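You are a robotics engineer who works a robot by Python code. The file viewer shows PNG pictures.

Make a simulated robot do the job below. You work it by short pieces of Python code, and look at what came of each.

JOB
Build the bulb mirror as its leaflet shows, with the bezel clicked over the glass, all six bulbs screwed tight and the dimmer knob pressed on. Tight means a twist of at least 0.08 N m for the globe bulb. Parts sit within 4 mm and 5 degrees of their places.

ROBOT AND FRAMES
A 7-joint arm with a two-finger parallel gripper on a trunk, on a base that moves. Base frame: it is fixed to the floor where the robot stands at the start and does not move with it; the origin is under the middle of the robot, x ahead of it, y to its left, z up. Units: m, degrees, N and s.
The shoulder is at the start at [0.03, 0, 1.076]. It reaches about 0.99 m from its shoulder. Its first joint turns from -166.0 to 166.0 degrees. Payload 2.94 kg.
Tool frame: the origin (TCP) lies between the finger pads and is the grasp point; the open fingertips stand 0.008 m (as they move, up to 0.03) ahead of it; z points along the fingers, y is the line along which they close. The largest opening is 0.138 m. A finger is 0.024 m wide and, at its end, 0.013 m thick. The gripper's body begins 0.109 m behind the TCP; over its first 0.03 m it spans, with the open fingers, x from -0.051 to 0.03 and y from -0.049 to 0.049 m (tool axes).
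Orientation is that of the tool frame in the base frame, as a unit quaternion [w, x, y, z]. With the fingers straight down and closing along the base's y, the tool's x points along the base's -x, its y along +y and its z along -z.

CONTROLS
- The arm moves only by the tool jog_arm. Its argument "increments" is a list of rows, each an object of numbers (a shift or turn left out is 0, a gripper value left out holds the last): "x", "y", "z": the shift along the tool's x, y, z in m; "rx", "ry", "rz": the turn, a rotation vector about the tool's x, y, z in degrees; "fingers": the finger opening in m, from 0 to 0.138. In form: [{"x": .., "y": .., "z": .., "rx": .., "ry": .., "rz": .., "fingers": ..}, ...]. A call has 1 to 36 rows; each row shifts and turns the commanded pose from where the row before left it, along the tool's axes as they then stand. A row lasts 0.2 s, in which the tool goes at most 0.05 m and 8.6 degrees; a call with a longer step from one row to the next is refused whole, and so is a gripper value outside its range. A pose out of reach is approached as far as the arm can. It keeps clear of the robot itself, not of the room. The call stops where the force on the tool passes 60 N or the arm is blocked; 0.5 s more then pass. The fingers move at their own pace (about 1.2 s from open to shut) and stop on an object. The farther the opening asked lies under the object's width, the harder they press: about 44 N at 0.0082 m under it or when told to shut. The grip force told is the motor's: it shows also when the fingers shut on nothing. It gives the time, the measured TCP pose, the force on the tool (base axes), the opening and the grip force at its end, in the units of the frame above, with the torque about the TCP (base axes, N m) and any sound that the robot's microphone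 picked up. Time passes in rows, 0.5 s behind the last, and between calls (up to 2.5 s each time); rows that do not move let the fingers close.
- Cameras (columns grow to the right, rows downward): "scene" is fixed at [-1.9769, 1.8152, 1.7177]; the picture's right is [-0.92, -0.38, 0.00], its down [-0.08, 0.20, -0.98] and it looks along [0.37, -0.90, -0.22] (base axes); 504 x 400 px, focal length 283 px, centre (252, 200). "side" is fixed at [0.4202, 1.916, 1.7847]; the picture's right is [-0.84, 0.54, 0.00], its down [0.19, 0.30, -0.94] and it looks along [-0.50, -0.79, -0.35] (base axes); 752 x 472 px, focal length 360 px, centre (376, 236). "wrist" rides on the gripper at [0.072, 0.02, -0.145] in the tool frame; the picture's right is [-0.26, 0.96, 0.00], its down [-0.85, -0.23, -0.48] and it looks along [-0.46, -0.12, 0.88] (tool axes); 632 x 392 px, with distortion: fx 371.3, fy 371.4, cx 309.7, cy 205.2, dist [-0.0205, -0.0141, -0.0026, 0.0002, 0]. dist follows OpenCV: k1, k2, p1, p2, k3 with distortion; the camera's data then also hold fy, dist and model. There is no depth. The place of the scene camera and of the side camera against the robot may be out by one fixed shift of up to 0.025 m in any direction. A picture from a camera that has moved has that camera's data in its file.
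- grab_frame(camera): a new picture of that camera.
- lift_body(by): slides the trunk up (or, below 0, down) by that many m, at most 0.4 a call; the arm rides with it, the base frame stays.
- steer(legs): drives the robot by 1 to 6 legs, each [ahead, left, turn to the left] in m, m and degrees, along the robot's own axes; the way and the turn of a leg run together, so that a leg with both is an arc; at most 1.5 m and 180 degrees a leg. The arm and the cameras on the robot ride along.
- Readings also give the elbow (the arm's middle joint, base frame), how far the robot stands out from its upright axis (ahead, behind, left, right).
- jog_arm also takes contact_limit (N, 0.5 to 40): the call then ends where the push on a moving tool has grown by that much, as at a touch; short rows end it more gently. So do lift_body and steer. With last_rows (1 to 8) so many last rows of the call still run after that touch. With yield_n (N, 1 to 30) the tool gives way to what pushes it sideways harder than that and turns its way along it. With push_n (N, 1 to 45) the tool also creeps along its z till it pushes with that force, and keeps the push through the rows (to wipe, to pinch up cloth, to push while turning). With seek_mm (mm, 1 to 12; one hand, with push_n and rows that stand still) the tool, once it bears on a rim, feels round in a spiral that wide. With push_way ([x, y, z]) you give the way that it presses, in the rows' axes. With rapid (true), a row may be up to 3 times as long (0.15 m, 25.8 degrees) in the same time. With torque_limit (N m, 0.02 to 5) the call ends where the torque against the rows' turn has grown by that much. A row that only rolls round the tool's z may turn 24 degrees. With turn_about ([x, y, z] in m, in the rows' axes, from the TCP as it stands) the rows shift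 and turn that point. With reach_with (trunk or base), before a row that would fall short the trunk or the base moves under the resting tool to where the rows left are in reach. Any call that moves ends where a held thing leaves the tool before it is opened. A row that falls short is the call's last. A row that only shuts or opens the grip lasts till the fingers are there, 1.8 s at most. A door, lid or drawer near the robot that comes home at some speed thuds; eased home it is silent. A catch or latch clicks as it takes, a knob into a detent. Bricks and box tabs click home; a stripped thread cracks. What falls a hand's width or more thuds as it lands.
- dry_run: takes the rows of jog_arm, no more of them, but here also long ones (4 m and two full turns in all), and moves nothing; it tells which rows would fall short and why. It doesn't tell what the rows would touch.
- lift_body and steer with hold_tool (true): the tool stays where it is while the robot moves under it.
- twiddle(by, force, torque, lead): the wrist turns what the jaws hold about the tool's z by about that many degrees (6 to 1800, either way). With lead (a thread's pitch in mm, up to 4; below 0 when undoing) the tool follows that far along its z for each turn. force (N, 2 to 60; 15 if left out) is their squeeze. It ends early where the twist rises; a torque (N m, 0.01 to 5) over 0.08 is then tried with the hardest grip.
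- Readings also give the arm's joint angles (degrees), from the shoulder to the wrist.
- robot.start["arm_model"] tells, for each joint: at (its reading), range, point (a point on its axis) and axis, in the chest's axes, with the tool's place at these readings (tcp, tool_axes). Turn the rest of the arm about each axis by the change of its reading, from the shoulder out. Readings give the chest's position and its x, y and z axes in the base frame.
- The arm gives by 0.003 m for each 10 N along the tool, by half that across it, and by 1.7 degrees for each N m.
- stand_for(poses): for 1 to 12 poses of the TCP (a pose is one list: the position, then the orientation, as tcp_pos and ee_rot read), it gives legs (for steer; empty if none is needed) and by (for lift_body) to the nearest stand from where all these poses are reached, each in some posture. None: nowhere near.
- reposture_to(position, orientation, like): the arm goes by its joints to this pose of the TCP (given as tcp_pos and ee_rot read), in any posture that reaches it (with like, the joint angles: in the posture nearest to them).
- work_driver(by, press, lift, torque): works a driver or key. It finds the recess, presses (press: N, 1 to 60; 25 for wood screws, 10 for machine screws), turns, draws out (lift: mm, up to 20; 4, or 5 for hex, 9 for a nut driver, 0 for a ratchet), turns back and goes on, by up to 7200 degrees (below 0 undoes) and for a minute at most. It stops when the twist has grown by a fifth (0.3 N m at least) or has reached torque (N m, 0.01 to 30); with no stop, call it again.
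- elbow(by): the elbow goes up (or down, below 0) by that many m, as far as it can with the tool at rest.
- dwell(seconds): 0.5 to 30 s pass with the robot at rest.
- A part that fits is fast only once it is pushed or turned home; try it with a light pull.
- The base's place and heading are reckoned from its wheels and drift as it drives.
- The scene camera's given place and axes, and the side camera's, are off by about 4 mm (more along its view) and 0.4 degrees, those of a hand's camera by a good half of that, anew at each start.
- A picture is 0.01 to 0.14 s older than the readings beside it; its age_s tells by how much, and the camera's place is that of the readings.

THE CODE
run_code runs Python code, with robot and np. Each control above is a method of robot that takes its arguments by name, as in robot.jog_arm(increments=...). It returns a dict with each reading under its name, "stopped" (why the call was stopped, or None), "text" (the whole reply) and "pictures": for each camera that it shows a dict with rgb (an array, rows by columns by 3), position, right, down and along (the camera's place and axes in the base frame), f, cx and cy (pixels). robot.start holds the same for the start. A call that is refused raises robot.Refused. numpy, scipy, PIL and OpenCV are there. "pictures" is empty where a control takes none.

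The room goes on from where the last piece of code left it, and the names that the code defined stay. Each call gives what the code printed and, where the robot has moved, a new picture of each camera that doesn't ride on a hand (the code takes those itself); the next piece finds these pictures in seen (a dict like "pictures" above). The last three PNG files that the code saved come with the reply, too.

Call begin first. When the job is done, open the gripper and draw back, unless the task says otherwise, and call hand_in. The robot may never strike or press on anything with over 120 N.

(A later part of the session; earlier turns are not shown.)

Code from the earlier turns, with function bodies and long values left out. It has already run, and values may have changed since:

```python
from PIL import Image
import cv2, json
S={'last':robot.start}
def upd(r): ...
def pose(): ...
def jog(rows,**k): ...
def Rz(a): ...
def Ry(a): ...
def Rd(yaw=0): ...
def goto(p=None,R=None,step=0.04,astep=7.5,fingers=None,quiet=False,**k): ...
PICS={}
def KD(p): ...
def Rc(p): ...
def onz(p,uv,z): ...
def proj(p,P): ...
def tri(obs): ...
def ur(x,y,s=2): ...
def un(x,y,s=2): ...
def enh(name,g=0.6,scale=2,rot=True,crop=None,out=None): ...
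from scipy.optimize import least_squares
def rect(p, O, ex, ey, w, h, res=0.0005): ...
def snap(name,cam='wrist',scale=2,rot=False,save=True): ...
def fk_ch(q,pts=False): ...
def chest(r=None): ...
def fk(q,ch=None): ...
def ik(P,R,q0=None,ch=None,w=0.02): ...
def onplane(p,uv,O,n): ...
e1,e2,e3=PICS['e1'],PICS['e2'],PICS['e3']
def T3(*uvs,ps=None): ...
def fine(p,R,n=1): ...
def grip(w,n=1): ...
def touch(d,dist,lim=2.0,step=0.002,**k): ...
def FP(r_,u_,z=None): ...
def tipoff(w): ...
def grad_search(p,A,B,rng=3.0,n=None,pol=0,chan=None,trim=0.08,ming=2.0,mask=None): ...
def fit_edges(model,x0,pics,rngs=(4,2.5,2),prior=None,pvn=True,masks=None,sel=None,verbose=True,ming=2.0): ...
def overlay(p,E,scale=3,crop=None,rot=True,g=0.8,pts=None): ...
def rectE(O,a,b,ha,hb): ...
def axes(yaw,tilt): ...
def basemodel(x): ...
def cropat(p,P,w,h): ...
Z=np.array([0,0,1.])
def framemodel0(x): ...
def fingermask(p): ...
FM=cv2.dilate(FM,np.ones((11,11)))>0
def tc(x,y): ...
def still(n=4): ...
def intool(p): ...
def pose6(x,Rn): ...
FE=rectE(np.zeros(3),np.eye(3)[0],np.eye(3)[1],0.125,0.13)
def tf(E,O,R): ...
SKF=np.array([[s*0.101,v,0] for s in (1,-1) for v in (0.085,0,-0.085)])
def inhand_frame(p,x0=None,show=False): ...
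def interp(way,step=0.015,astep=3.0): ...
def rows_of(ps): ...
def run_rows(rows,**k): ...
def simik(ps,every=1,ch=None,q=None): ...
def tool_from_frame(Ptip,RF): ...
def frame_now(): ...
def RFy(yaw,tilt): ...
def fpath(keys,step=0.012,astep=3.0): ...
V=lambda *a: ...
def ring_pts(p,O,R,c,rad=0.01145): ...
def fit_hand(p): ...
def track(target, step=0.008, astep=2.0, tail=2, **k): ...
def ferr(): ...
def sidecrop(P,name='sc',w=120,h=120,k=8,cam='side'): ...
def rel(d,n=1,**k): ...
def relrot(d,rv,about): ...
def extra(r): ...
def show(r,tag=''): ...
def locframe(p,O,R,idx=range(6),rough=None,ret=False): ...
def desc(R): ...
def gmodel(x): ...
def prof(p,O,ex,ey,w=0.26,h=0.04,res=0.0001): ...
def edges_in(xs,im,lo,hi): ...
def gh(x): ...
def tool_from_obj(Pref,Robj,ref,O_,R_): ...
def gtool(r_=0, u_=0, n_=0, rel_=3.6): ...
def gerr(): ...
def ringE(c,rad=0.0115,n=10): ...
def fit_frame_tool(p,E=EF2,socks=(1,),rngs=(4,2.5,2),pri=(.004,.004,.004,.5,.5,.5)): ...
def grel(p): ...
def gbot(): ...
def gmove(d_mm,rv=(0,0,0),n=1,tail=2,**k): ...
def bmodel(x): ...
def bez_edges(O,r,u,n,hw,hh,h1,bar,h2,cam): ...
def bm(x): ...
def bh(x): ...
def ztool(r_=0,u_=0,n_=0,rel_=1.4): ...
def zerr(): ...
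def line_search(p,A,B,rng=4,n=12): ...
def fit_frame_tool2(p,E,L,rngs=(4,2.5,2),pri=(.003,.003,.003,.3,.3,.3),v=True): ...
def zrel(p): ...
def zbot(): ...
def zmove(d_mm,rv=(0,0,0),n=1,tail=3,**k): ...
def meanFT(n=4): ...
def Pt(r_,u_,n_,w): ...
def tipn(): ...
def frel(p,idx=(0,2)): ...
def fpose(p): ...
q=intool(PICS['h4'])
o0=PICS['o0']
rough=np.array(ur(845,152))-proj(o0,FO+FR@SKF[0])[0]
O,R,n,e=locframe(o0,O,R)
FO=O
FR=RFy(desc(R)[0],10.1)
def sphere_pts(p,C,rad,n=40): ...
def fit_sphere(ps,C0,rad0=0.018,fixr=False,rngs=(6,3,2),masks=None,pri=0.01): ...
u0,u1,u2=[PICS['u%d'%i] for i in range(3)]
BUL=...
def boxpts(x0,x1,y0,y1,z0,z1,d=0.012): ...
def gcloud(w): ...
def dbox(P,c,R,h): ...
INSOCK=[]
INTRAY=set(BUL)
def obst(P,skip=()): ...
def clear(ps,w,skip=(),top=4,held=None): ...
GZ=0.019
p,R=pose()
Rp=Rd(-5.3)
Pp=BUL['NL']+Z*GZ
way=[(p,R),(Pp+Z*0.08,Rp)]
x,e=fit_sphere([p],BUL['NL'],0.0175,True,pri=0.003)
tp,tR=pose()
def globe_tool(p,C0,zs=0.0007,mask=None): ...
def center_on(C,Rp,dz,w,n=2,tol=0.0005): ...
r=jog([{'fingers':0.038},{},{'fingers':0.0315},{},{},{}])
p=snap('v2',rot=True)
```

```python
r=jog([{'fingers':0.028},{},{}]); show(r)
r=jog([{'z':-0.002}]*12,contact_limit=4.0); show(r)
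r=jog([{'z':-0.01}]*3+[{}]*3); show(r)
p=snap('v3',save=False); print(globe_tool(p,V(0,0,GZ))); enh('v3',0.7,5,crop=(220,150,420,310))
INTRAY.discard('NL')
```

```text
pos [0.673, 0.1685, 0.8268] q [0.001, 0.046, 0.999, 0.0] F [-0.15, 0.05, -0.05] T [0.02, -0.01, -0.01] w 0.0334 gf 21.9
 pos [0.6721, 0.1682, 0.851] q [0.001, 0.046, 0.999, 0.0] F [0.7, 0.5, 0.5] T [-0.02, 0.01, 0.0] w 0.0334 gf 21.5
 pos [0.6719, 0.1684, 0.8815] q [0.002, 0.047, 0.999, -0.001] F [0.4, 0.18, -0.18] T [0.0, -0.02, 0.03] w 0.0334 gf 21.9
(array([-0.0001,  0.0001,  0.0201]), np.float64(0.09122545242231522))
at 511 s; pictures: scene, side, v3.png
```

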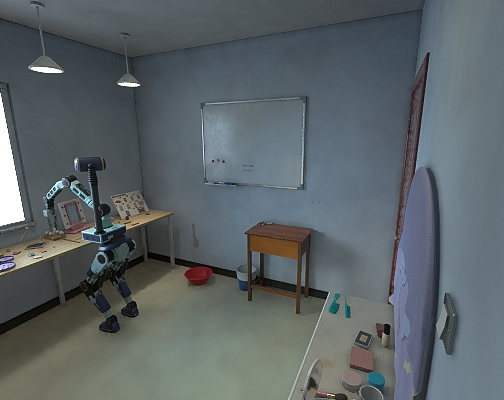

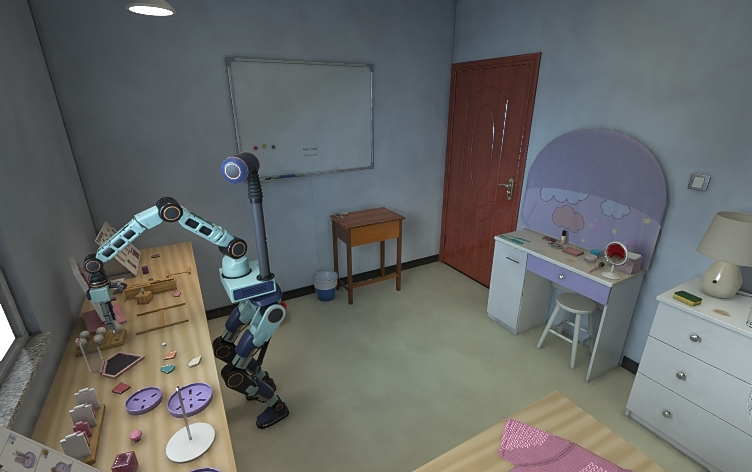

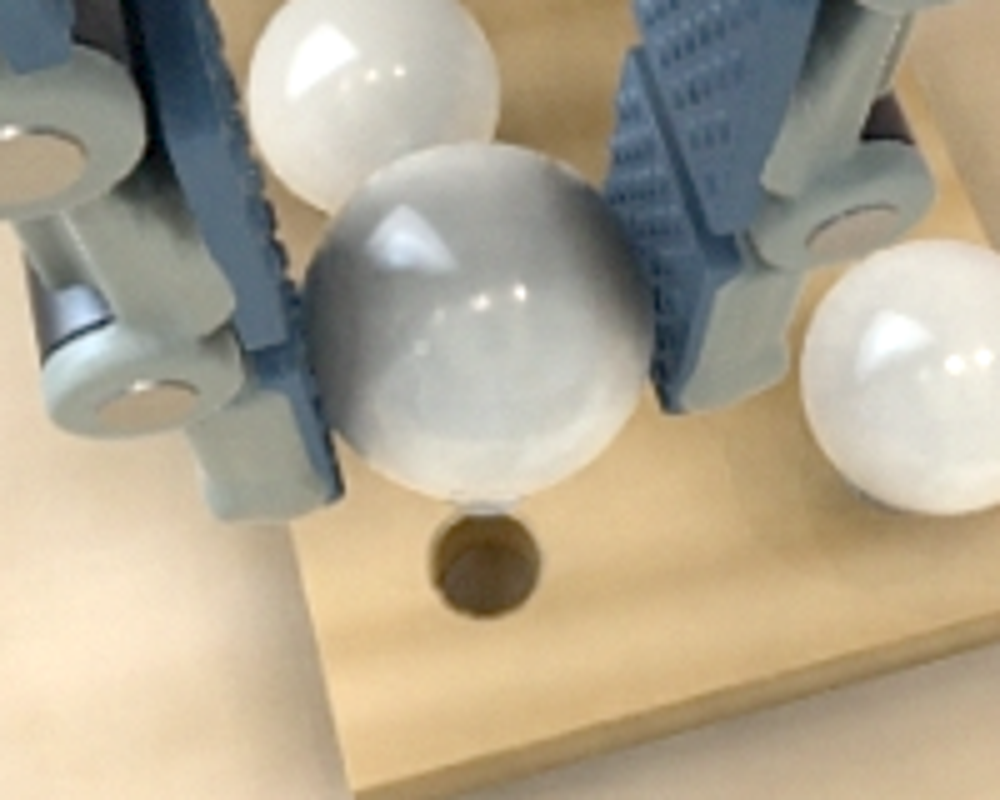

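```python
BL=0.040
HELD=np.vstack([V(0,0,GZ)+0.0175*V(np.cos(t),np.sin(t),0) for t in np.linspace(0,6.28,8)]+[V(0.007*np.cos(t),0.007*np.sin(t),GZ+BL) for t in np.linspace(0,6.28,6)])
def Rroll(a,tilt=0):
    # camera direction at angle a in the frame's face (0 right, 90 up, -90 down); tilt leans the body toward the camera's side
    x=FR@V(np.cos(np.radians(a)),np.sin(np.radians(a)),0); z=-FR[:,2]
    return np.stack([x,np.cross(z,x),z],1)@Ry(-tilt)
def bpose(j,ng,a,tilt=0,off=(0,0)):
    R=Rroll(a,tilt); return FO+FR@(SKF[j]+V(off[0],off[1],ng))-R[:,2]*GZ,R
p,R=pose()
way=[(p,R),(V(0.63,0.12,0.96),Rd(0)),(V(0.60,0.03,0.97),RFy(8,45)@np.array([[0,-1,0],[-1,0,0],[0,0,-1.]])),bpose(5,0.085,-90),bpose(5,0.05,-90)]
ps=interp(way,0.03,6); clear(ps,0.034,held=HELD); q=simik(ps,3)
print(robot.dry_run(increments=rows_of(interp(way,0.08,15)))['text'])
for a in (-180,-135,-90,-45,0): print(a,end=''); clear([bpose(5,0.028,a)],0.044)
```

```text
clear: [('held', 'frame', 10, 20), ('held', 'bezel', 20, 20), ('fing', 'bezel', 29, 20), ('cam', 'table', 30, 20)]
0 [0.672 0.168 0.882] [-18.  40. -15.  87.  12.  54.   6.] 0.0 0.0 elbow [0.37 0.16 1.33]
3 [0.64  0.132 0.94 ] [-16.  30. -16.  93.   9.  58.  -1.] 0.0 0.0 elbow [0.33 0.14 1.37]
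6 [0.622 0.098 0.962] [-14.  19. -16. 108.   9.  43.  -8.] 0.0 0.0 elbow [0.27 0.11 1.41]
9 [0.611 0.064 0.966] [ -4.   9. -11. 125.  23.  19. -31.] 0.0 0.0 elbow [0.21 0.09 1.43]
12 [0.6  0.03 0.97] [  10.    6.   -7.  139.  113.   19. -132.] 0.0 0.0 elbow [0.19 0.07 1.43]
15 [0.608 0.007 0.926] [  13.   25.  -14.  145.  139.   58. -167.] 0.0 0.0 elbow [0.3  0.04 1.39]
18 [ 0.616 -0.015  0.881] [  11.   54.  -22.  139.  143.   99. -172.] 0.0 0.0 elbow [0.42 0.02 1.26]
20 [ 0.65  -0.009  0.875] [   9.   54.  -20.  134.  147.   94. -170.] 0.0 0.0 elbow [0.43 0.03 1.26]
every row is in reach
-180  clear: [('fing', 'frame', 16, 0), ('fing', 'bezel', 17, 0), ('fing', 'blk', 18, 0), ('fing', 'plate', 50, 0)]
-135  clear: [('fing', 'bezel', 7, 0), ('fing', 'frame', 16, 0), ('fing', 'blk', 16, 0), ('cam', 'table', 49, 0)]
-90  clear: [('fing', 'bezel', 7, 0), ('fing', 'frame', 16, 0), ('cam', 'table', 26, 0), ('fing', 'blk', 34, 0)]
-45  clear: [('fing', 'bezel', 7, 0), ('fing', 'frame', 16, 0), ('cam', 'table', 24, 0), ('fing', 'blk', 40, 0)]
0  clear: [('fing', 'frame', 16, 0), ('fing', 'bezel', 17, 0), ('fing', 'blk', 18, 0), ('cam', 'ablock', 45, 0)]
at 511 s; pictures: scene, side
```

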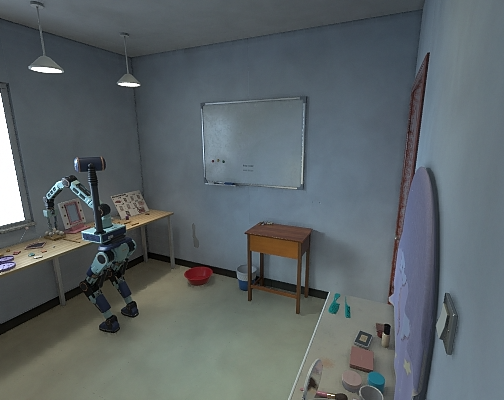

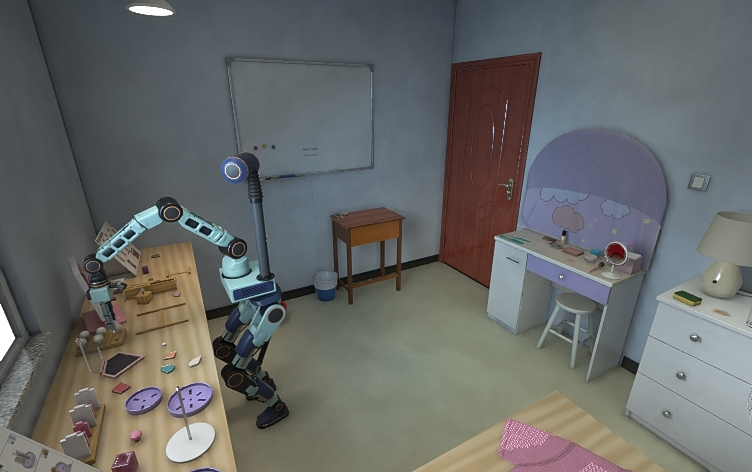

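```python
def jpath(q0,q1,n=None):
    q0=np.array(q0,float);q1=np.array(q1,float); n=n or int(np.ceil(np.abs(q1-q0).max()/5))+1
    return [fk(q0+(q1-q0)*i/n)[:2] for i in range(n+1)]
def resample(ps,step=0.03,astep=6): return interp(ps,step,astep)
Pa,Ra=V(0.60,0.11,0.99),Rd(0)
qa,e,_=ik(Pa,Ra); print(qa,e)
Ps,Rs_=bpose(5,0.10,135); Ps=Ps+Z*0.07
qs,e,_=ik(Ps,Rs_,[0,35,-35,135,125,60,-20]); print(qs,e)
qf,e,_=ik(*bpose(5,0.028,135),qs); print(qf,e)
jp=jpath(qa,qs,24); jp[0]=(Pa,Ra); jp[-1]=(Ps,Rs_)
print(np.round([p for p,R in jp[::3]],3))
way=resample([pose()]+jp+[bpose(5,0.085,135)]); m=clear(way,0.034,held=HELD); print(len(way))
if m>0.02:
    r=run_rows(rows_of(way)+[{},{}]); show(r); print(r['joint angles'],r['elbow'],way[-1][0])
    p=snap('w1',save=False); Image.fromarray(overlay(p,tf(FE,FO,FR),2,pts=FO+SKF@FR.T,rot=False)).save('w1.png')
```

```text
[-16.1137  20.9454 -17.2261  98.8819   6.9345  61.2132  -2.9711] 0.0020231506808971672
[  8.0264  39.4951 -28.9862 145.0982 137.082   92.7117 -32.3398] 0.004099637458104487
[  7.1393  54.9489 -19.8586 130.9416 148.8924  91.7208 -33.1801] 0.0023041323945483683
[[ 0.6    0.11   0.99 ]
 [ 0.55   0.141  0.953]
 [ 0.521  0.176  0.938]
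 [ 0.516  0.203  0.94 ]
 [ 0.534  0.211  0.949]
 [ 0.565  0.192  0.958]
 [ 0.596  0.145  0.962]
 [ 0.612  0.071  0.96 ]
 [ 0.601 -0.018  0.954]]
  clear: [('fing', 'bNR', 35, 0), ('held', 'bNR', 38, 0), ('held', 'bML', 40, 0), ('held', 'bezel', 41, 56)]
57
 pos [0.6155, -0.0153, 0.8811] q [0.185, 0.679, 0.361, 0.612] F [0.27, -0.21, -0.77] T [0.0, -0.03, 0.0] w 0.0334 gf 21.3
[26.2, 50.2, -7.5, 138.8, 137.9, 90.0, -46.5] [0.3914, -0.0442, 1.2777] [ 0.6159 -0.0154  0.8813]
at 523 s; pictures: scene, side, w1.png
```

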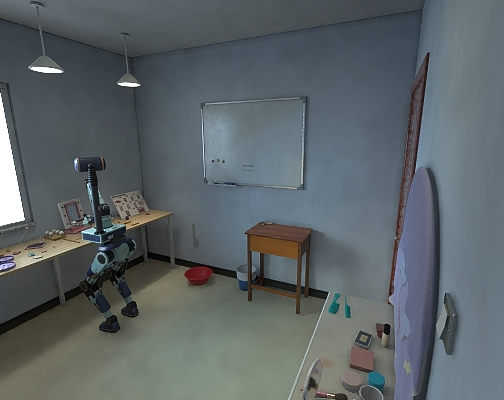

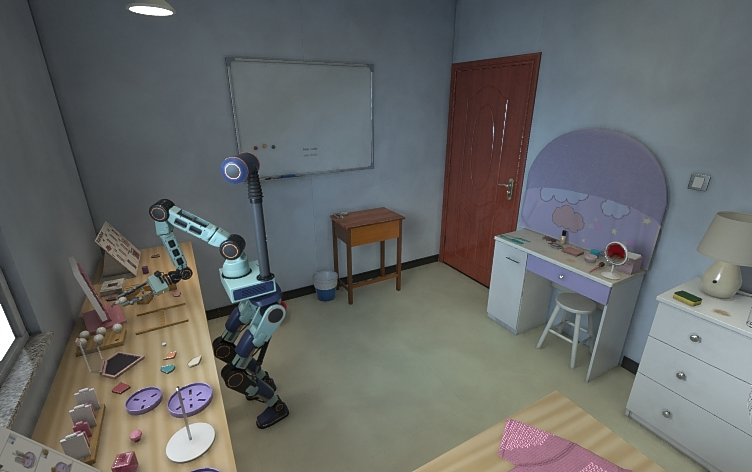

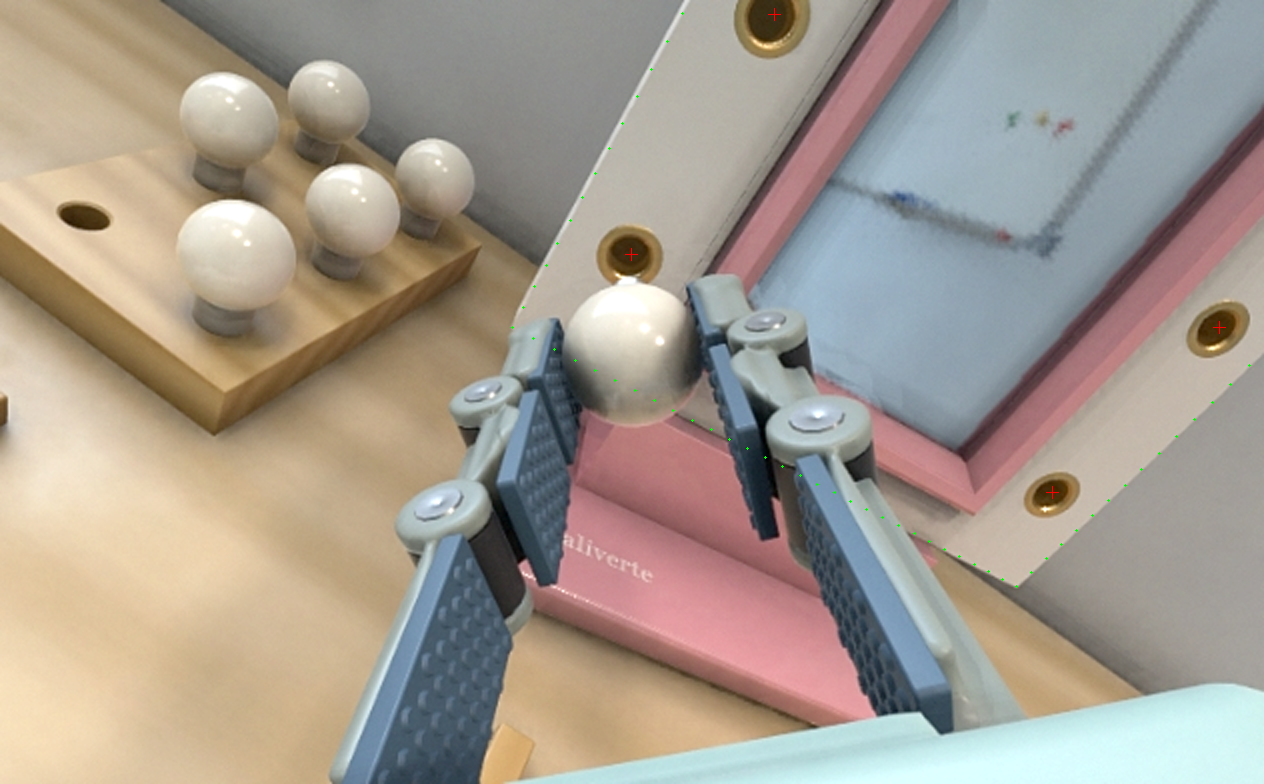

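```python
BM=np.zeros((392,632),np.uint8)
for poly in [[(490,320),(560,310),(590,430),(565,585),(530,640),(490,784),(310,784),(370,520),(425,395)],[(680,275),(765,268),(835,315),(900,405),(905,480),(1045,720),(930,715),(755,540)],[(530,784),(920,708),(1264,676),(1264,784)]]:
    cv2.fillPoly(BM,[np.array([un(*q) for q in poly]).round().astype(np.int32)],1)
cv2.circle(BM,(316,176),40,1,-1); BM=cv2.dilate(BM,np.ones((9,9)))
def frame_in_tool(p,extra_mask=None,v=True,pri=(.004,.004,.004,.4,.4,.4),rngs=(5,2.5,2),base=None):
    q=intool(p); tp,tR=p['tcp']; O0=tR.T@(FO-tp); Rn=tR.T@FR; x0=np.r_[O0,0,0,0]; x=x0.copy()
    mask=(BM if base is None else base).astype(np.uint8).copy()
    for j in INSOCK:
        for nn_,rad in [(0.028,0.0225),(0.006,0.015)]:
            C=O0+Rn@(SKF[j]+[0,0,nn_])
            if (C-q['position'])@q['along']>0.05:
                pts=proj(q,sphere_pts(q,C,rad,16))
                if np.abs(pts).max()<2000: cv2.fillPoly(mask,[pts.round().astype(np.int32)],1)
    camF=Rn.T@(q['position']-O0); E=[]
    # front edges where the side wall is hidden; those with a visible wall are skipped
    for a,b,ha,hb in [(V(1,0,0),V(0,1,0),.125,.13),(V(-1,0,0),V(0,1,0),.125,.13),(V(0,1,0),V(1,0,0),.13,.125),(V(0,-1,0),V(1,0,0),.13,.125)]:
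        over=camF@a-ha
        if over>0.0 and over<0.04: continue
        zz=-0.02 if over>0 else 0
        for s0,s1 in [(-1,-.5),(-.5,0),(0,.5),(.5,1)]:
            A=a*ha+b*hb*s0+V(0,0,zz);B=a*ha+b*hb*s1+V(0,0,zz)
            if a[1]==-1 and abs(s0+s1)<1: continue
            if min((O0+Rn@A-q['position'])@q['along'],(O0+Rn@B-q['position'])@q['along'])>0.06: E.append((A,B))
    th=np.linspace(0,2*np.pi,24,endpoint=False); circ=np.stack([np.cos(th),np.sin(th),0*th],1)*0.0115
    for j in range(6):
        if j not in INSOCK: E+=ringE(SKF[j]+[0,0,0.0],0.0116,12)
    nring=sum(j not in INSOCK for j in range(6))*12
    for rng in rngs:
        M=[]
        for k,(A,B) in enumerate(tf(E,*pose6(x,Rn))):
            isr=k>=len(E)-nring
            if (A-q['position'])@q['along']<0.05: continue
            o=grad_search(q,A,B,min(rng,3.5) if isr else rng,n=1 if isr else 10,trim=0.5 if isr else 0.05,mask=mask,chan=(0.3,0,-1) if isr else None,ming=3)
            for t,u,nn in o: M.append((k,t,*u,*nn))
        M=np.array(M); Kk=M[:,0].astype(int)
        def f(x):
            O,R=pose6(x,Rn); EE=np.array(tf(E,O,R)); Pw=EE[Kk,0]+(EE[Kk,1]-EE[Kk,0])*M[:,1:2]
            return np.r_[((proj(q,Pw)-M[:,2:4])*M[:,4:6]).sum(1)/0.4,(x-x0)/np.array(pri)]
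        s=least_squares(f,x,x_scale=[1e-3]*3+[.1]*3,loss='cauchy'); x=s.x
    if v: print('  fit n',len(M),'med',np.median(abs(s.fun[:len(M)])*.4).round(2),'delta',np.round((x-x0)*([1000]*3+[1]*3),2))
    return pose6(x,Rn)
def brel(j,p=None,ax=V(0,0,1),G=V(0,0,GZ+0.0005),v=True):
    p=p or snap('w2',save=False); O,R=frame_in_tool(p,v=v)
    tip=R.T@(G+ax*BL-O)-SKF[j]; g=R.T@(G-O)-SKF[j]; return tip,g
tip,g=brel(5,PICS['w1']); print(tip*1000,g*1000)
def fmove(d,n=1,tail=2,**k): return jog(rel(FR@np.array(d,float),n)+[{}]*tail,**k)
fmove([-tip[0],-tip[1],0.008-tip[2]],5)
tip,g=brel(5); print(tip*1000,g*1000); enh('w2',0.8,rot=False)
```

```text
fit n 63 med 0.14 delta [-1.45 -0.81 -0.31  0.06  0.07 -0.06]
[-0.7957  1.0596 44.3595] [-0.8672  1.3611 84.3583]
  fit n 43 med 0.11 delta [-2.18 -0.59  0.56 -0.14 -0.04 -0.09]
[-0.6188  0.2065  9.5037] [-0.5355  0.5506 49.5021]
at 525 s; pictures: scene, side, w2.png
```

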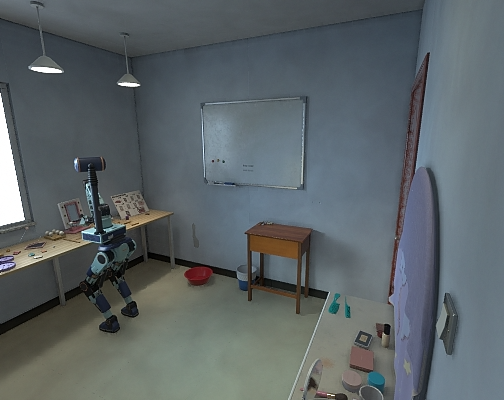

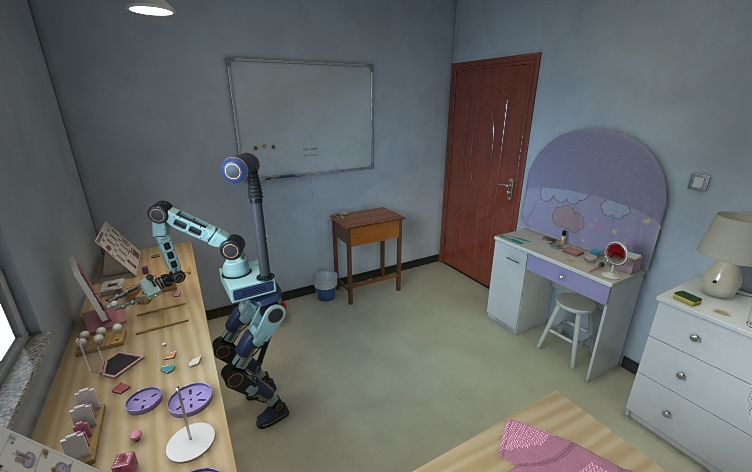

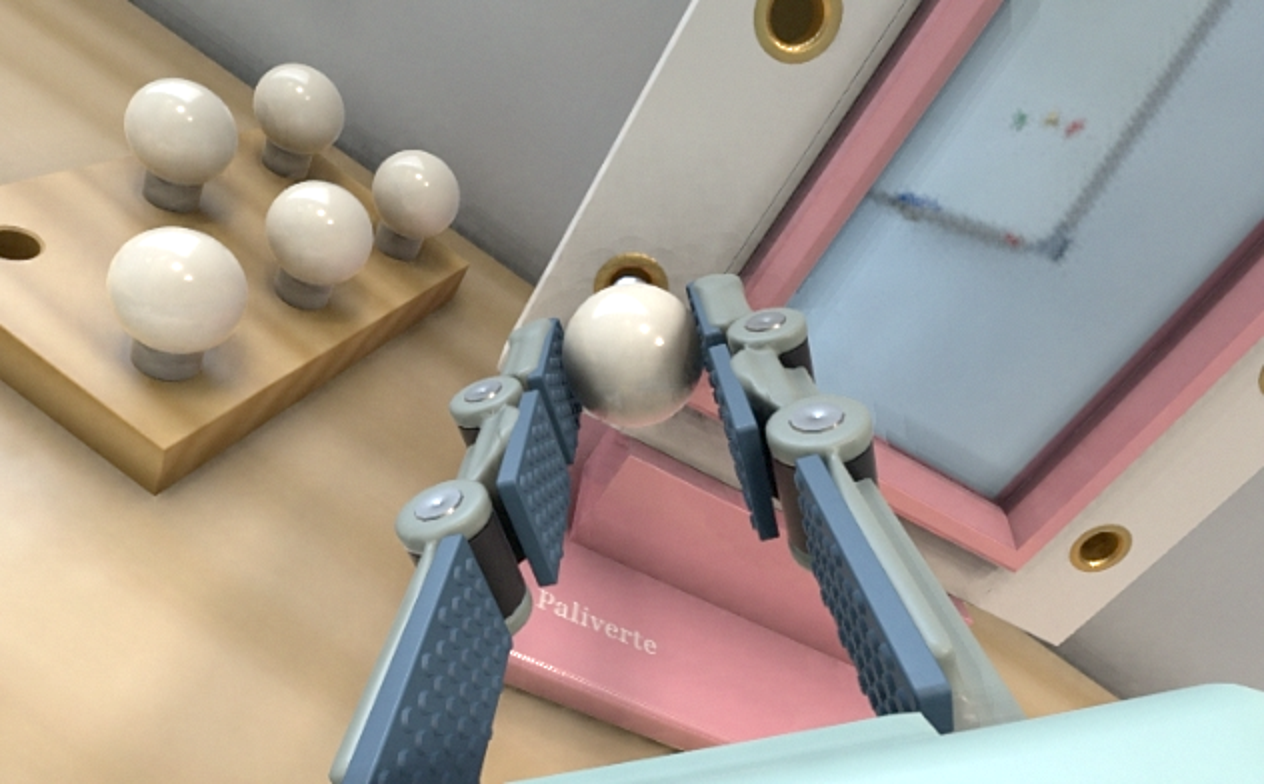

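```python
print((proj(intool(PICS['w2']),np.array([[0.007,0,0.06],[0,0,0.06],[0,0,0.0195]]))+.5)*2)
fmove([-tip[0]*0.7,-tip[1]*0.7,-0.005],2); tip,g=brel(5); print(tip*1000,g*1000)
r=jog(rel(-FR[:,2]*0.018,26),contact_limit=2.0); show(r); F,T=meanFT(2); print(F,T)
tip,g=brel(5); print(tip*1000,g*1000); enh('w2',0.8,5,rot=False,crop=(220,90,420,250))
```

```text
[[624.6628 276.999 ]
 [630.7995 299.2847]
 [632.9215 356.3006]]
  fit n 41 med 0.13 delta [-2.85  0.61  1.8  -0.22 -0.07 -0.07]
[-1.0784  0.1525  5.0573] [-0.9432  0.5216 45.0553]
 pos [0.6644, -0.0066, 0.8705] q [0.186, 0.679, 0.36, 0.612] F [-0.5, -1.6, -1.4] T [-0.05, 0.01, -0.05] w 0.0334 gf 22.0
   >> stopped in row 15: the force on the tool changed by as much as was asked; the commanded pose now lies on the row's line, as far along as the tool got
[ 1.698  -1.6829  0.0104] [-0.0392 -0.0725 -0.0208]
  fit n 40 med 0.15 delta [-2.02 -0.52  0.4  -0.25  0.04 -0.08]
[-0.268  -0.3888 -4.9673] [-0.275   0.0054 35.0308]
at 530 s; pictures: scene, side, w2.png
```

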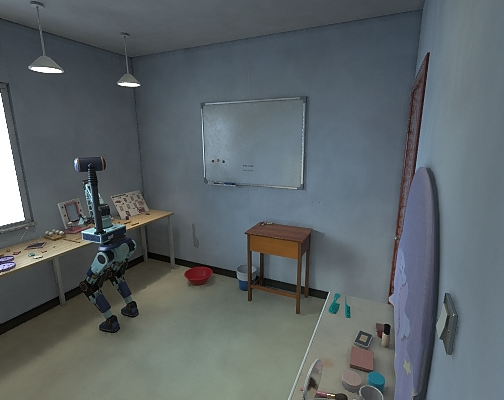

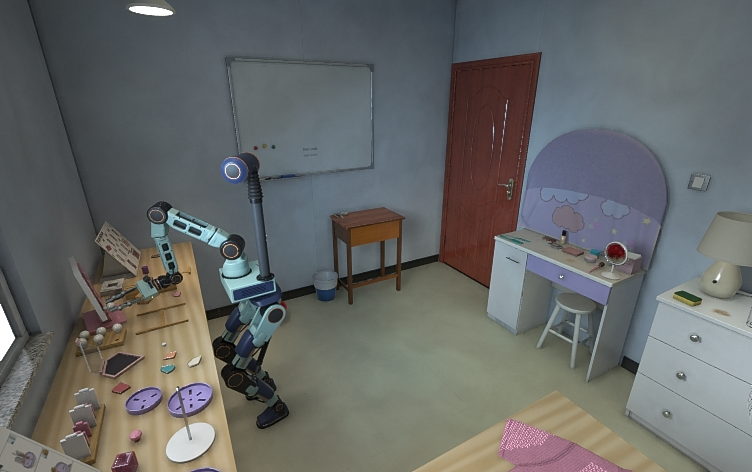

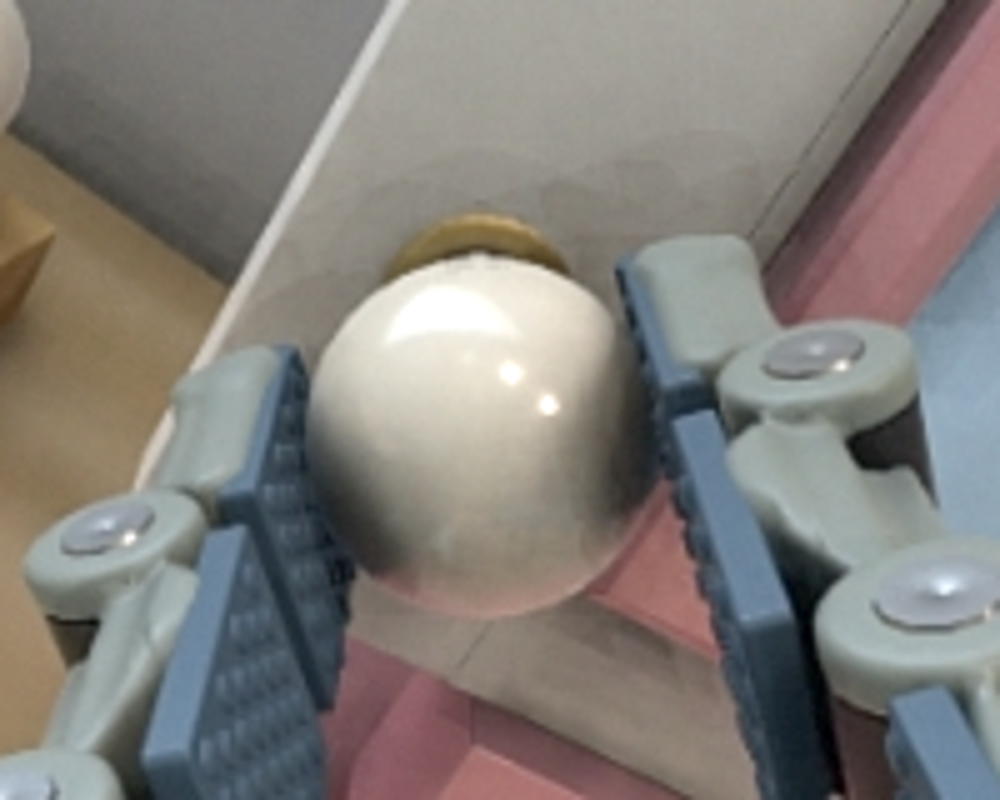

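```python
def FT(n=5):
    r=jog([{}]*n); return FR.T@np.array(r['mean force']),FR.T@np.array(r['ft_torque']),r
def relax(fn=None,n=3,tol=0.9,k=0.00022):
    for i in range(n):
        F,T,r=FT(4); d=V(F[0],F[1]+0.2,0 if fn is None else F[2]-fn)
        if np.abs(d).max()<tol: break
        fmove(np.clip(d*k,-0.001,0.001),tail=0)
    return F
print(relax())
r=jog(rel(-FR[:,2]*0.008,16),contact_limit=2.5); show(r); print(FT()[:2])
tip,g=brel(5); print(tip*1000,g*1000)
```

```text
[ 1.1154 -0.6445  0.596 ]
 pos [0.6644, -0.0067, 0.8705] q [0.185, 0.678, 0.361, 0.613] F [-1.2, 2.6, -0.3] T [0.0, -0.02, 0.02] w 0.0334 gf 22.0
   >> stopped in row 4: the force on the tool changed by as much as was asked; the commanded pose now lies on the row's line, as far along as the tool got
(array([-3.0576, -0.5174,  0.7948]), array([ 0.0392, -0.0014,  0.0076]))
  fit n 40 med 0.15 delta [-1.94 -0.55  0.37 -0.23  0.07 -0.09]
[-0.3131 -0.3269 -5.0172] [-0.1956  0.009  34.9812]
at 536 s; pictures: scene, side
```

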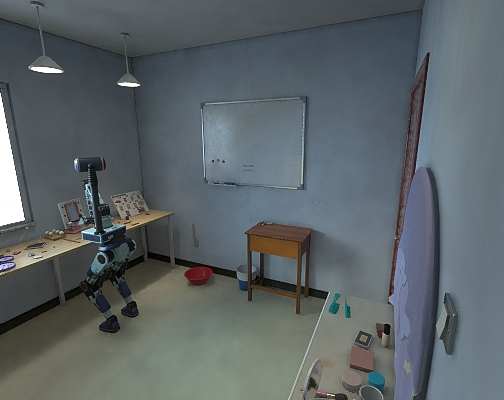

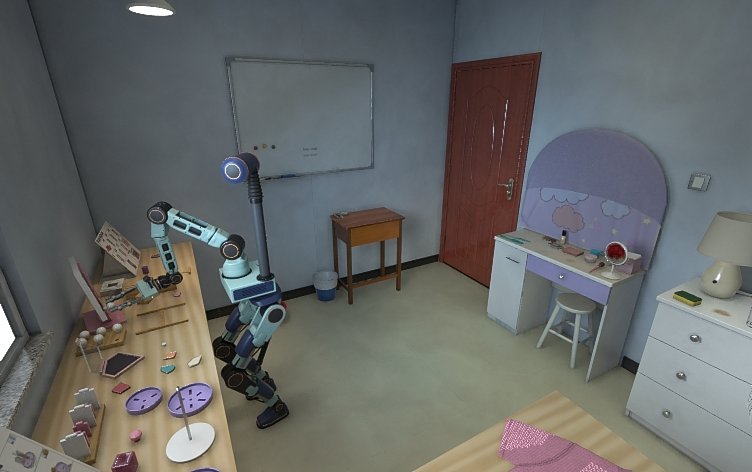

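```python
print(relax(fn=1.5))
r=jog([{'rz':10,'z':0.00008}]*9,torque_limit=0.1); show(r); print(r['joint angles']); print(FT()[:2])
tip,g=brel(5); print(tip*1000,g*1000)
print(relax(fn=1.5))
r=jog([{'rz':10,'z':0.00008}]*6,torque_limit=0.1); show(r); print(r['joint angles']); print(FT()[:2])
tip,g=brel(5); print(tip*1000,g*1000); enh('w2',0.8,rot=False)
```

```text
[-0.5528 -0.2564  0.071 ]
 pos [0.665, -0.0052, 0.8706] q [-0.303, 0.735, -0.221, 0.565] F [-4.3, 2.0, 3.1] T [0.06, -0.12, 0.11] w 0.0334 gf 22.4
[44.8, 54.0, 17.1, 131.7, 138.2, 73.4, 31.5]
(array([-3.3112,  2.1815,  3.8339]), array([0.1039, 0.1691, 0.0199]))
  fit n 38 med 0.14 delta [-1.6   0.72  2.05  0.76 -0.11  0.06]
[ 0.1197 -0.355  -5.1807] [-0.1184  0.0761 34.8163]
[-2.1734 -0.3553  2.5648]
 pos [0.6653, -0.0064, 0.8717] q [0.547, -0.522, 0.56, -0.338] F [-2.3, -1.5, 2.4] T [-0.05, 0.06, -0.07] w 0.0334 gf 21.7
[59.0, 59.5, 31.5, 131.8, 136.7, 64.6, 81.0]
(array([0.8205, 1.5904, 3.5027]), array([ 0.0099, -0.0585,  0.0433]))
  fit n 48 med 0.19 delta [ 0.94  0.17 -0.86  0.48  0.23  0.  ]
[-0.3327 -0.0613 -6.3954] [-0.0331  0.1094 33.6031]
at 550 s; pictures: scene, side, w2.png
```

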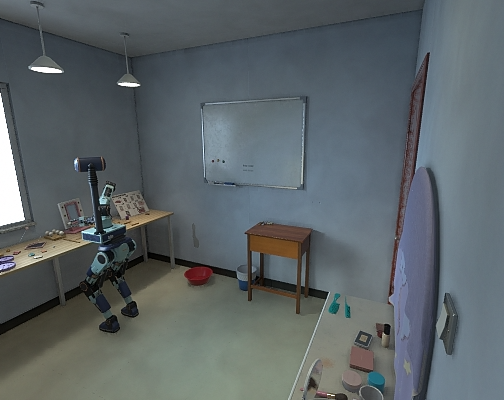

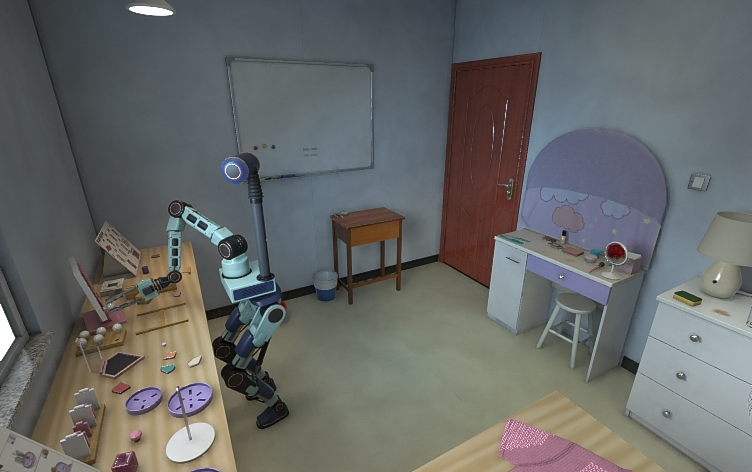

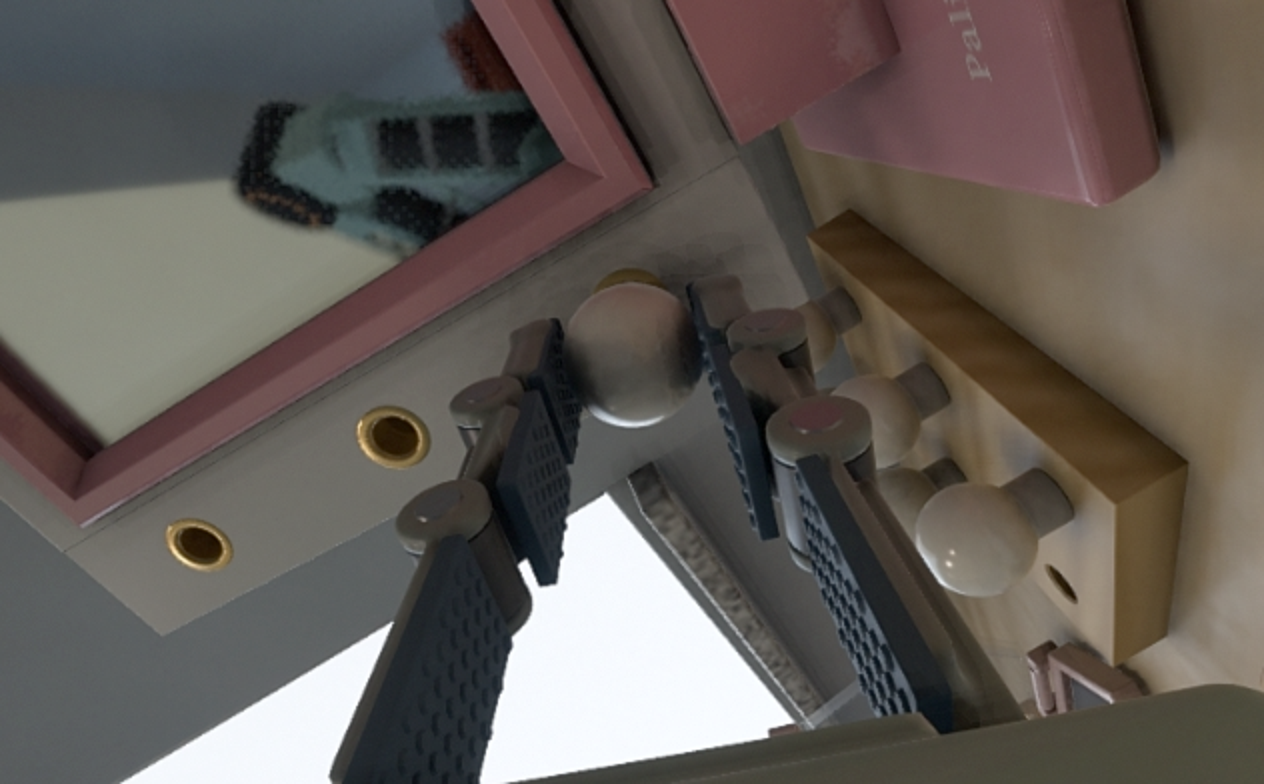

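```python
for i in range(5):
    fmove([0,0,0.0006],tail=0); F,T,r=FT(4); print(np.round(F,1),np.round(T,2),r['tcp_pos'])
    if F[2]<-1.5: break
tip,g=brel(5); print(tip*1000,g*1000)
```

```text
[0.1 2.2 1.1] [0.03 0.02 0.01] [0.6652, -0.0064, 0.8716]
[0.5 2.3 0.9] [ 0.07 -0.02 -0.03] [0.6652, -0.0064, 0.8716]
[-0.1  2.6 -1.6] [ 0.2   0.04 -0.04] [0.6648, -0.0065, 0.8713]
  fit n 49 med 0.17 delta [ 1.14  0.15 -2.3   0.73  0.24 -0.16]
[-0.6432 -0.0658 -6.7841] [-0.3365  0.1365 33.2142]
at 553 s; pictures: scene, side
```

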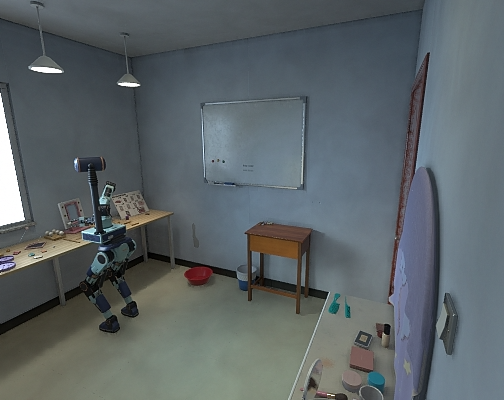

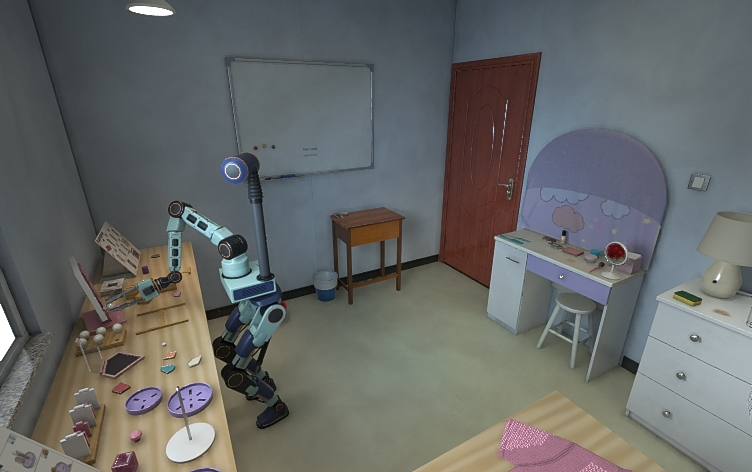

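```python
def rollang():
    x=FR.T@pose()[1][:,0]; return np.degrees(np.arctan2(x[1],x[0]))
r=jog([{'fingers':0.044},{}]); show(r); print(rollang())
r=jog([{'rz':-15}]*9+[{}]); print(rollang(),r['joint angles'])
p=snap('w3',save=False); g,e=globe_tool(p,V(0,0,GZ),zs=0.001); print(g*1000,e); tip,g2=brel(5,p,G=g); print(g2*1000)
jog([dict(x=float(g[0]),y=float(g[1]),z=float(g[2]-GZ)),{}])
r=upd(robot.twiddle(by=180,force=15,torque=0.12,lead=2.8)); print(r['text']); print(rollang())
p=snap('w3',save=False); g,e=globe_tool(p,V(0,0,GZ),zs=0.001); print(g*1000,e); tip,g2=brel(5,p,G=g); print(g2*1000); enh('w3',0.8,rot=False)
```

```text
pos [0.6644, -0.0055, 0.8696] q [0.544, -0.525, 0.56, -0.339] F [0.45, 0.46, 0.78] T [0.01, -0.02, -0.02] w 0.0447 gf 0.4
-14.912204493064708
120.32644138454549 [26.9, 51.7, -0.5, 132.1, 142.4, 83.1, -32.5]
[-1.5631  1.0994 19.9778] 0.043457586043651325
  fit n 32 med 0.12 delta [-0.52 -0.07 -0.29 -0.43  0.72 -0.57]
[-0.1414  0.4421 33.3221]
time: 564.3
tcp_pos: [0.6666, -0.006, 0.8721]
ee_rot: [0.632, -0.268, 0.719, -0.107]
force: [0.9, 0.0, -0.5]
mean force: [0.03, -0.17, 0.11]
ft_torque: [0.0, -0.01, 0.0]
grip_width: 0.0485
grasp_force: 0.1
joint angles: [69.7, 66.3, 42.2, 131.9, 137.3, 56.2, 115.6]
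elbow: [0.2647, -0.2228, 1.1963]
trunk travel left (down, up): [-0.295, 0.159]
robot x, y, heading: [0.0946, 0.0859, 0.4]
stands out: [0.613, 0.283, 0.283, 0.388]
chest position: [0.0916, 0.0869, 1.0756]
chest axes: [[1.0, 0.0073, 0.0], [-0.0073, 1.0, 0.0], [0.0, 0.0, 1.0]]
stops so far: 1
fingers rolled: 180.0
strokes: 2
-60.01195011606529
[-0.0477 -0.1001 20.6172] 0.0774347650973374
  fit n 56 med 0.08 delta [-0.38 -0.67  0.03  0.47  0.04 -0.09]
[ 0.4877 -0.3256 32.081 ]
at 564 s; pictures: scene, side, w3.png
```

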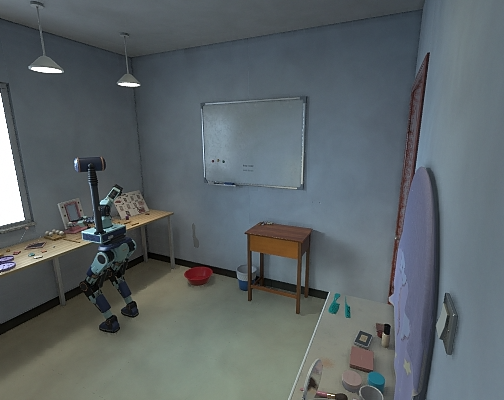

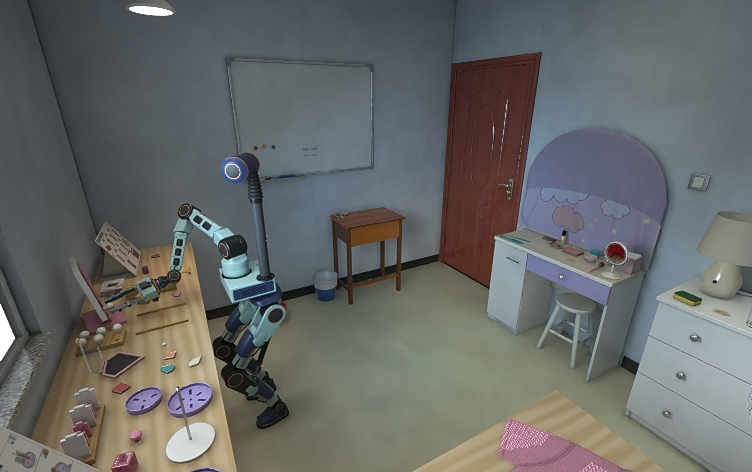

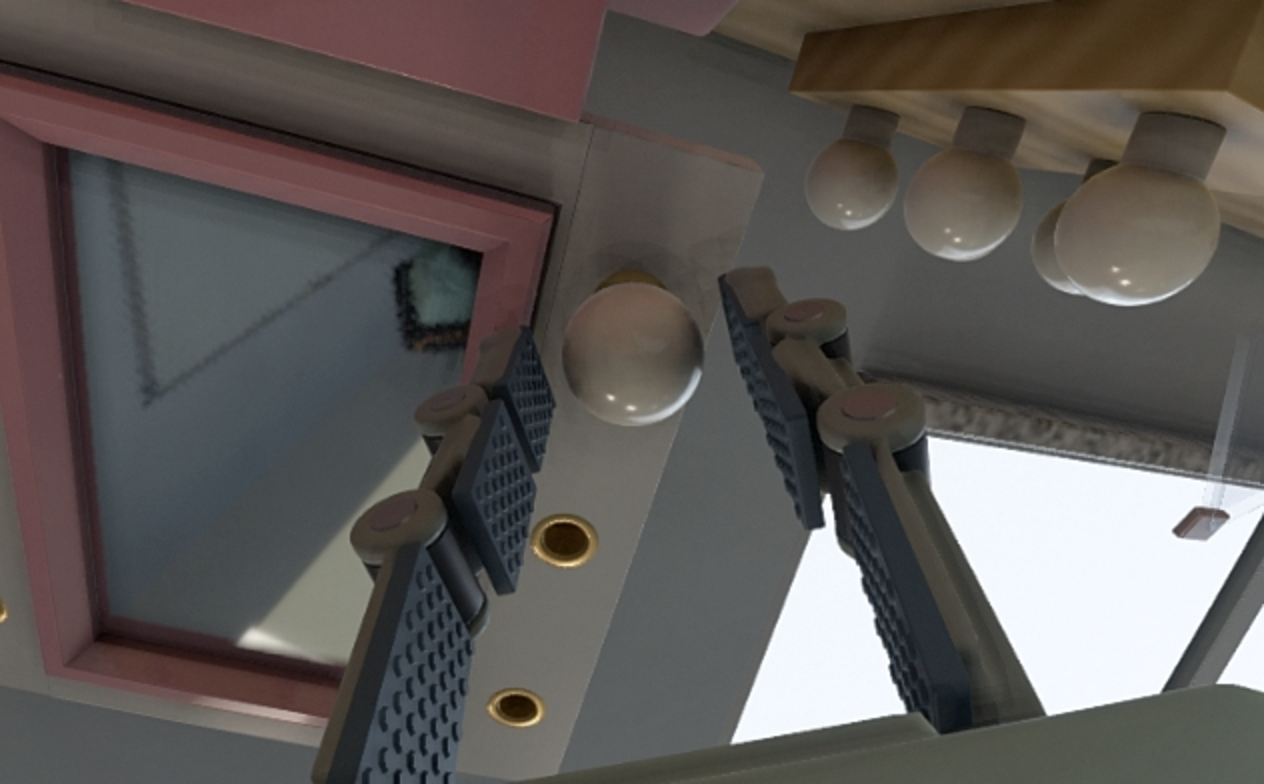

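```python
r=jog([{'rz':-15}]*12+[{}]); print(rollang(),r['joint angles'])
def recenter(j=None,v=True):
    p=snap('w3',save=False); g,e=globe_tool(p,V(0,0,GZ),zs=0.001)
    if j is not None:
        tip,g2=brel(j,p,G=g,v=False); print('  globe in tool',np.round(g*1000,1),'from socket',np.round(g2*1000,1))
    jog([dict(x=float(g[0]),y=float(g[1]),z=float(g[2]-GZ)),{}]); return g
recenter(5)
r=upd(robot.twiddle(by=900,force=15,torque=0.06,lead=2.8)); show(r); print(rollang(),r['joint angles'])
recenter(5)
```

```text
120.25404341740122 [26.5, 51.7, -0.7, 131.8, 142.6, 83.0, -31.9]
  globe in tool [-2.6  0.4 19.5] from socket [ 0.2  0.6 31.5]
 pos [0.672, -0.0049, 0.8712] q [0.545, -0.519, 0.57, -0.328] F [0.2, 0.1, -0.05] T [0.02, 0.04, 0.0] w 0.0485 gf 0.0
   >> fingers rolled: 556.0
   >> strokes: 5
   >> stopped: the twist at the wrist rose to the torque asked for
-16.62314491702872 [56.8, 58.0, 30.1, 131.0, 137.7, 64.1, 84.5]
  globe in tool [-1.1 -0.  19.2] from socket [-0.5  0.4 26.1]
at 604 s; pictures: scene, side
```

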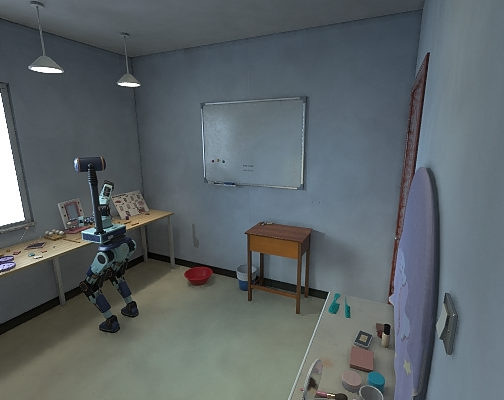

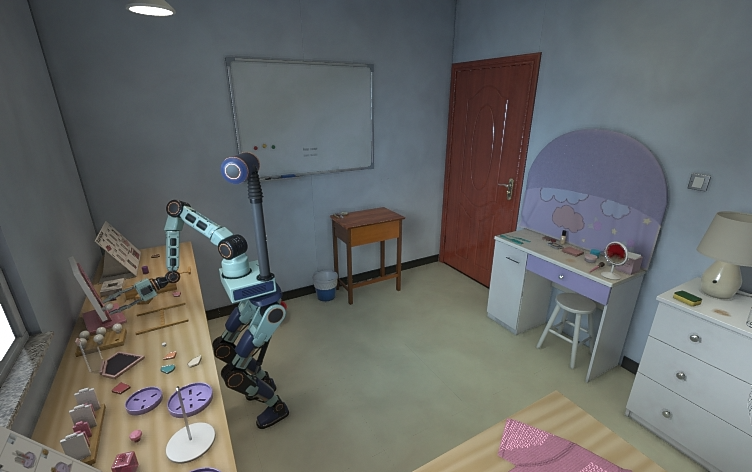

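```python
def twist(n=4):
    Ts=[];Fs=[]
    for i in range(n):
        r=jog([{}]); Ts.append(r['ft_torque']); Fs.append(r['force']); extra(r)
    return float(np.mean(Ts,0)@FR[:,2]),FR.T@np.mean(Fs,0)
r=jog([{'rz':-15}]*5+[{}]); recenter(5)
t0,_=twist(8); print('zero',t0)
r=jog([{'fingers':0.039},{},{'fingers':0.028},{},{}]); show(r)
for i in range(12):
    r=jog([{'rz':1.5}]*2+[{}]); extra(r); t,F=twist(); print(i,round(rollang(),1),round(t,3),np.round(F,1))
    if t>0.125: break
```

```text
globe in tool [-0.5  1.5 17.6] from socket [-0.3 -0.2 26.9]
zero 0.008594572504055683
 pos [0.6727, -0.0049, 0.8699] q [-0.233, 0.76, -0.133, 0.591] F [-0.12, 0.02, 0.17] T [-0.01, -0.01, 0.04] w 0.0335 gf 20.3
0 56.0 0.112 [ 0.4  0.1 -0.1]
1 52.7 0.109 [ 0.1 -0.1 -0.6]
2 49.9 0.128 [ 0.5  0.1 -0.8]
at 616 s; pictures: scene, side
```

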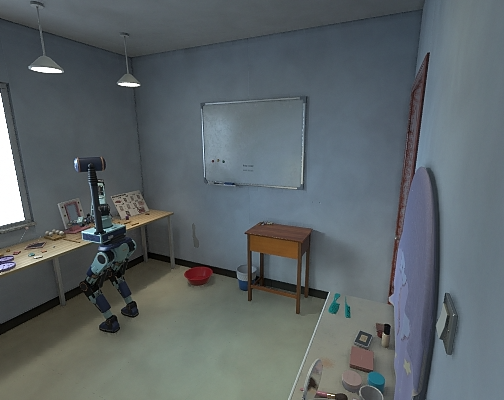

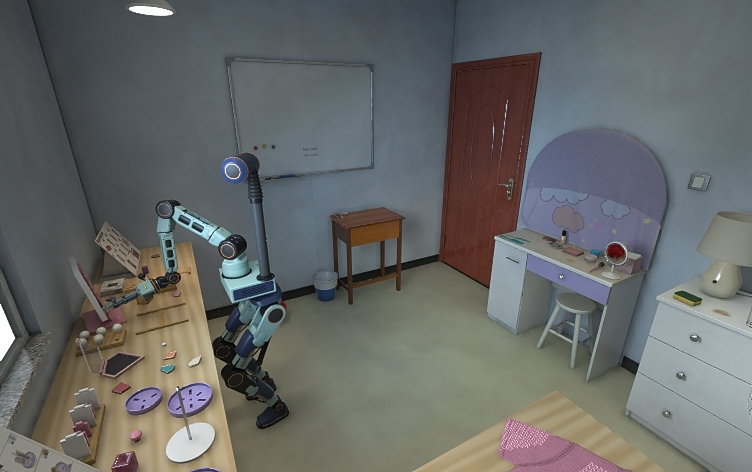

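```python
for i in range(6):
    r=jog([{'rz':1.5}]*2+[{}]); extra(r); t,F=twist(8); print(i,round(rollang(),1),round(t,3),np.round(F,1))
    if t>0.14: break
r=jog([{'fingers':0.046},{},{}]); show(r)
r=jog([{'z':-0.005}]*4+[{'z':-0.02}]*2); INSOCK.append(5); show(r)
p=snap('w4',save=False); enh('w4',0.8,rot=False); O,R=frame_in_tool(p); tp,tR=pose(); print(tp+tR@O,desc(tR@R),FO)
```

```text
0 46.7 0.135 [-0.1  0.  -0.5]
1 43.7 0.11 [-2.2 -0.3  0.6]
2 41.4 0.334 [-2.3  0.2 -0.8]
 pos [0.6724, -0.0051, 0.8699] q [-0.323, 0.73, -0.252, 0.547] F [-0.21, 0.49, -0.28] T [-0.02, -0.01, 0.03] w 0.0464 gf 0.2
 pos [0.6127, -0.0165, 0.8817] q [-0.322, 0.73, -0.253, 0.547] F [0.1, 0.5, 0.1] T [0.01, -0.01, 0.02] w 0.0464 gf 0.0
  fit n 50 med 0.11 delta [-0.3   1.18  1.63  0.65  0.04 -0.02]
[ 0.752  -0.092   0.9453] [11.57  9.58 -0.06] [ 0.7506 -0.0917  0.9467]
at 628 s; pictures: scene, side, w4.png
```

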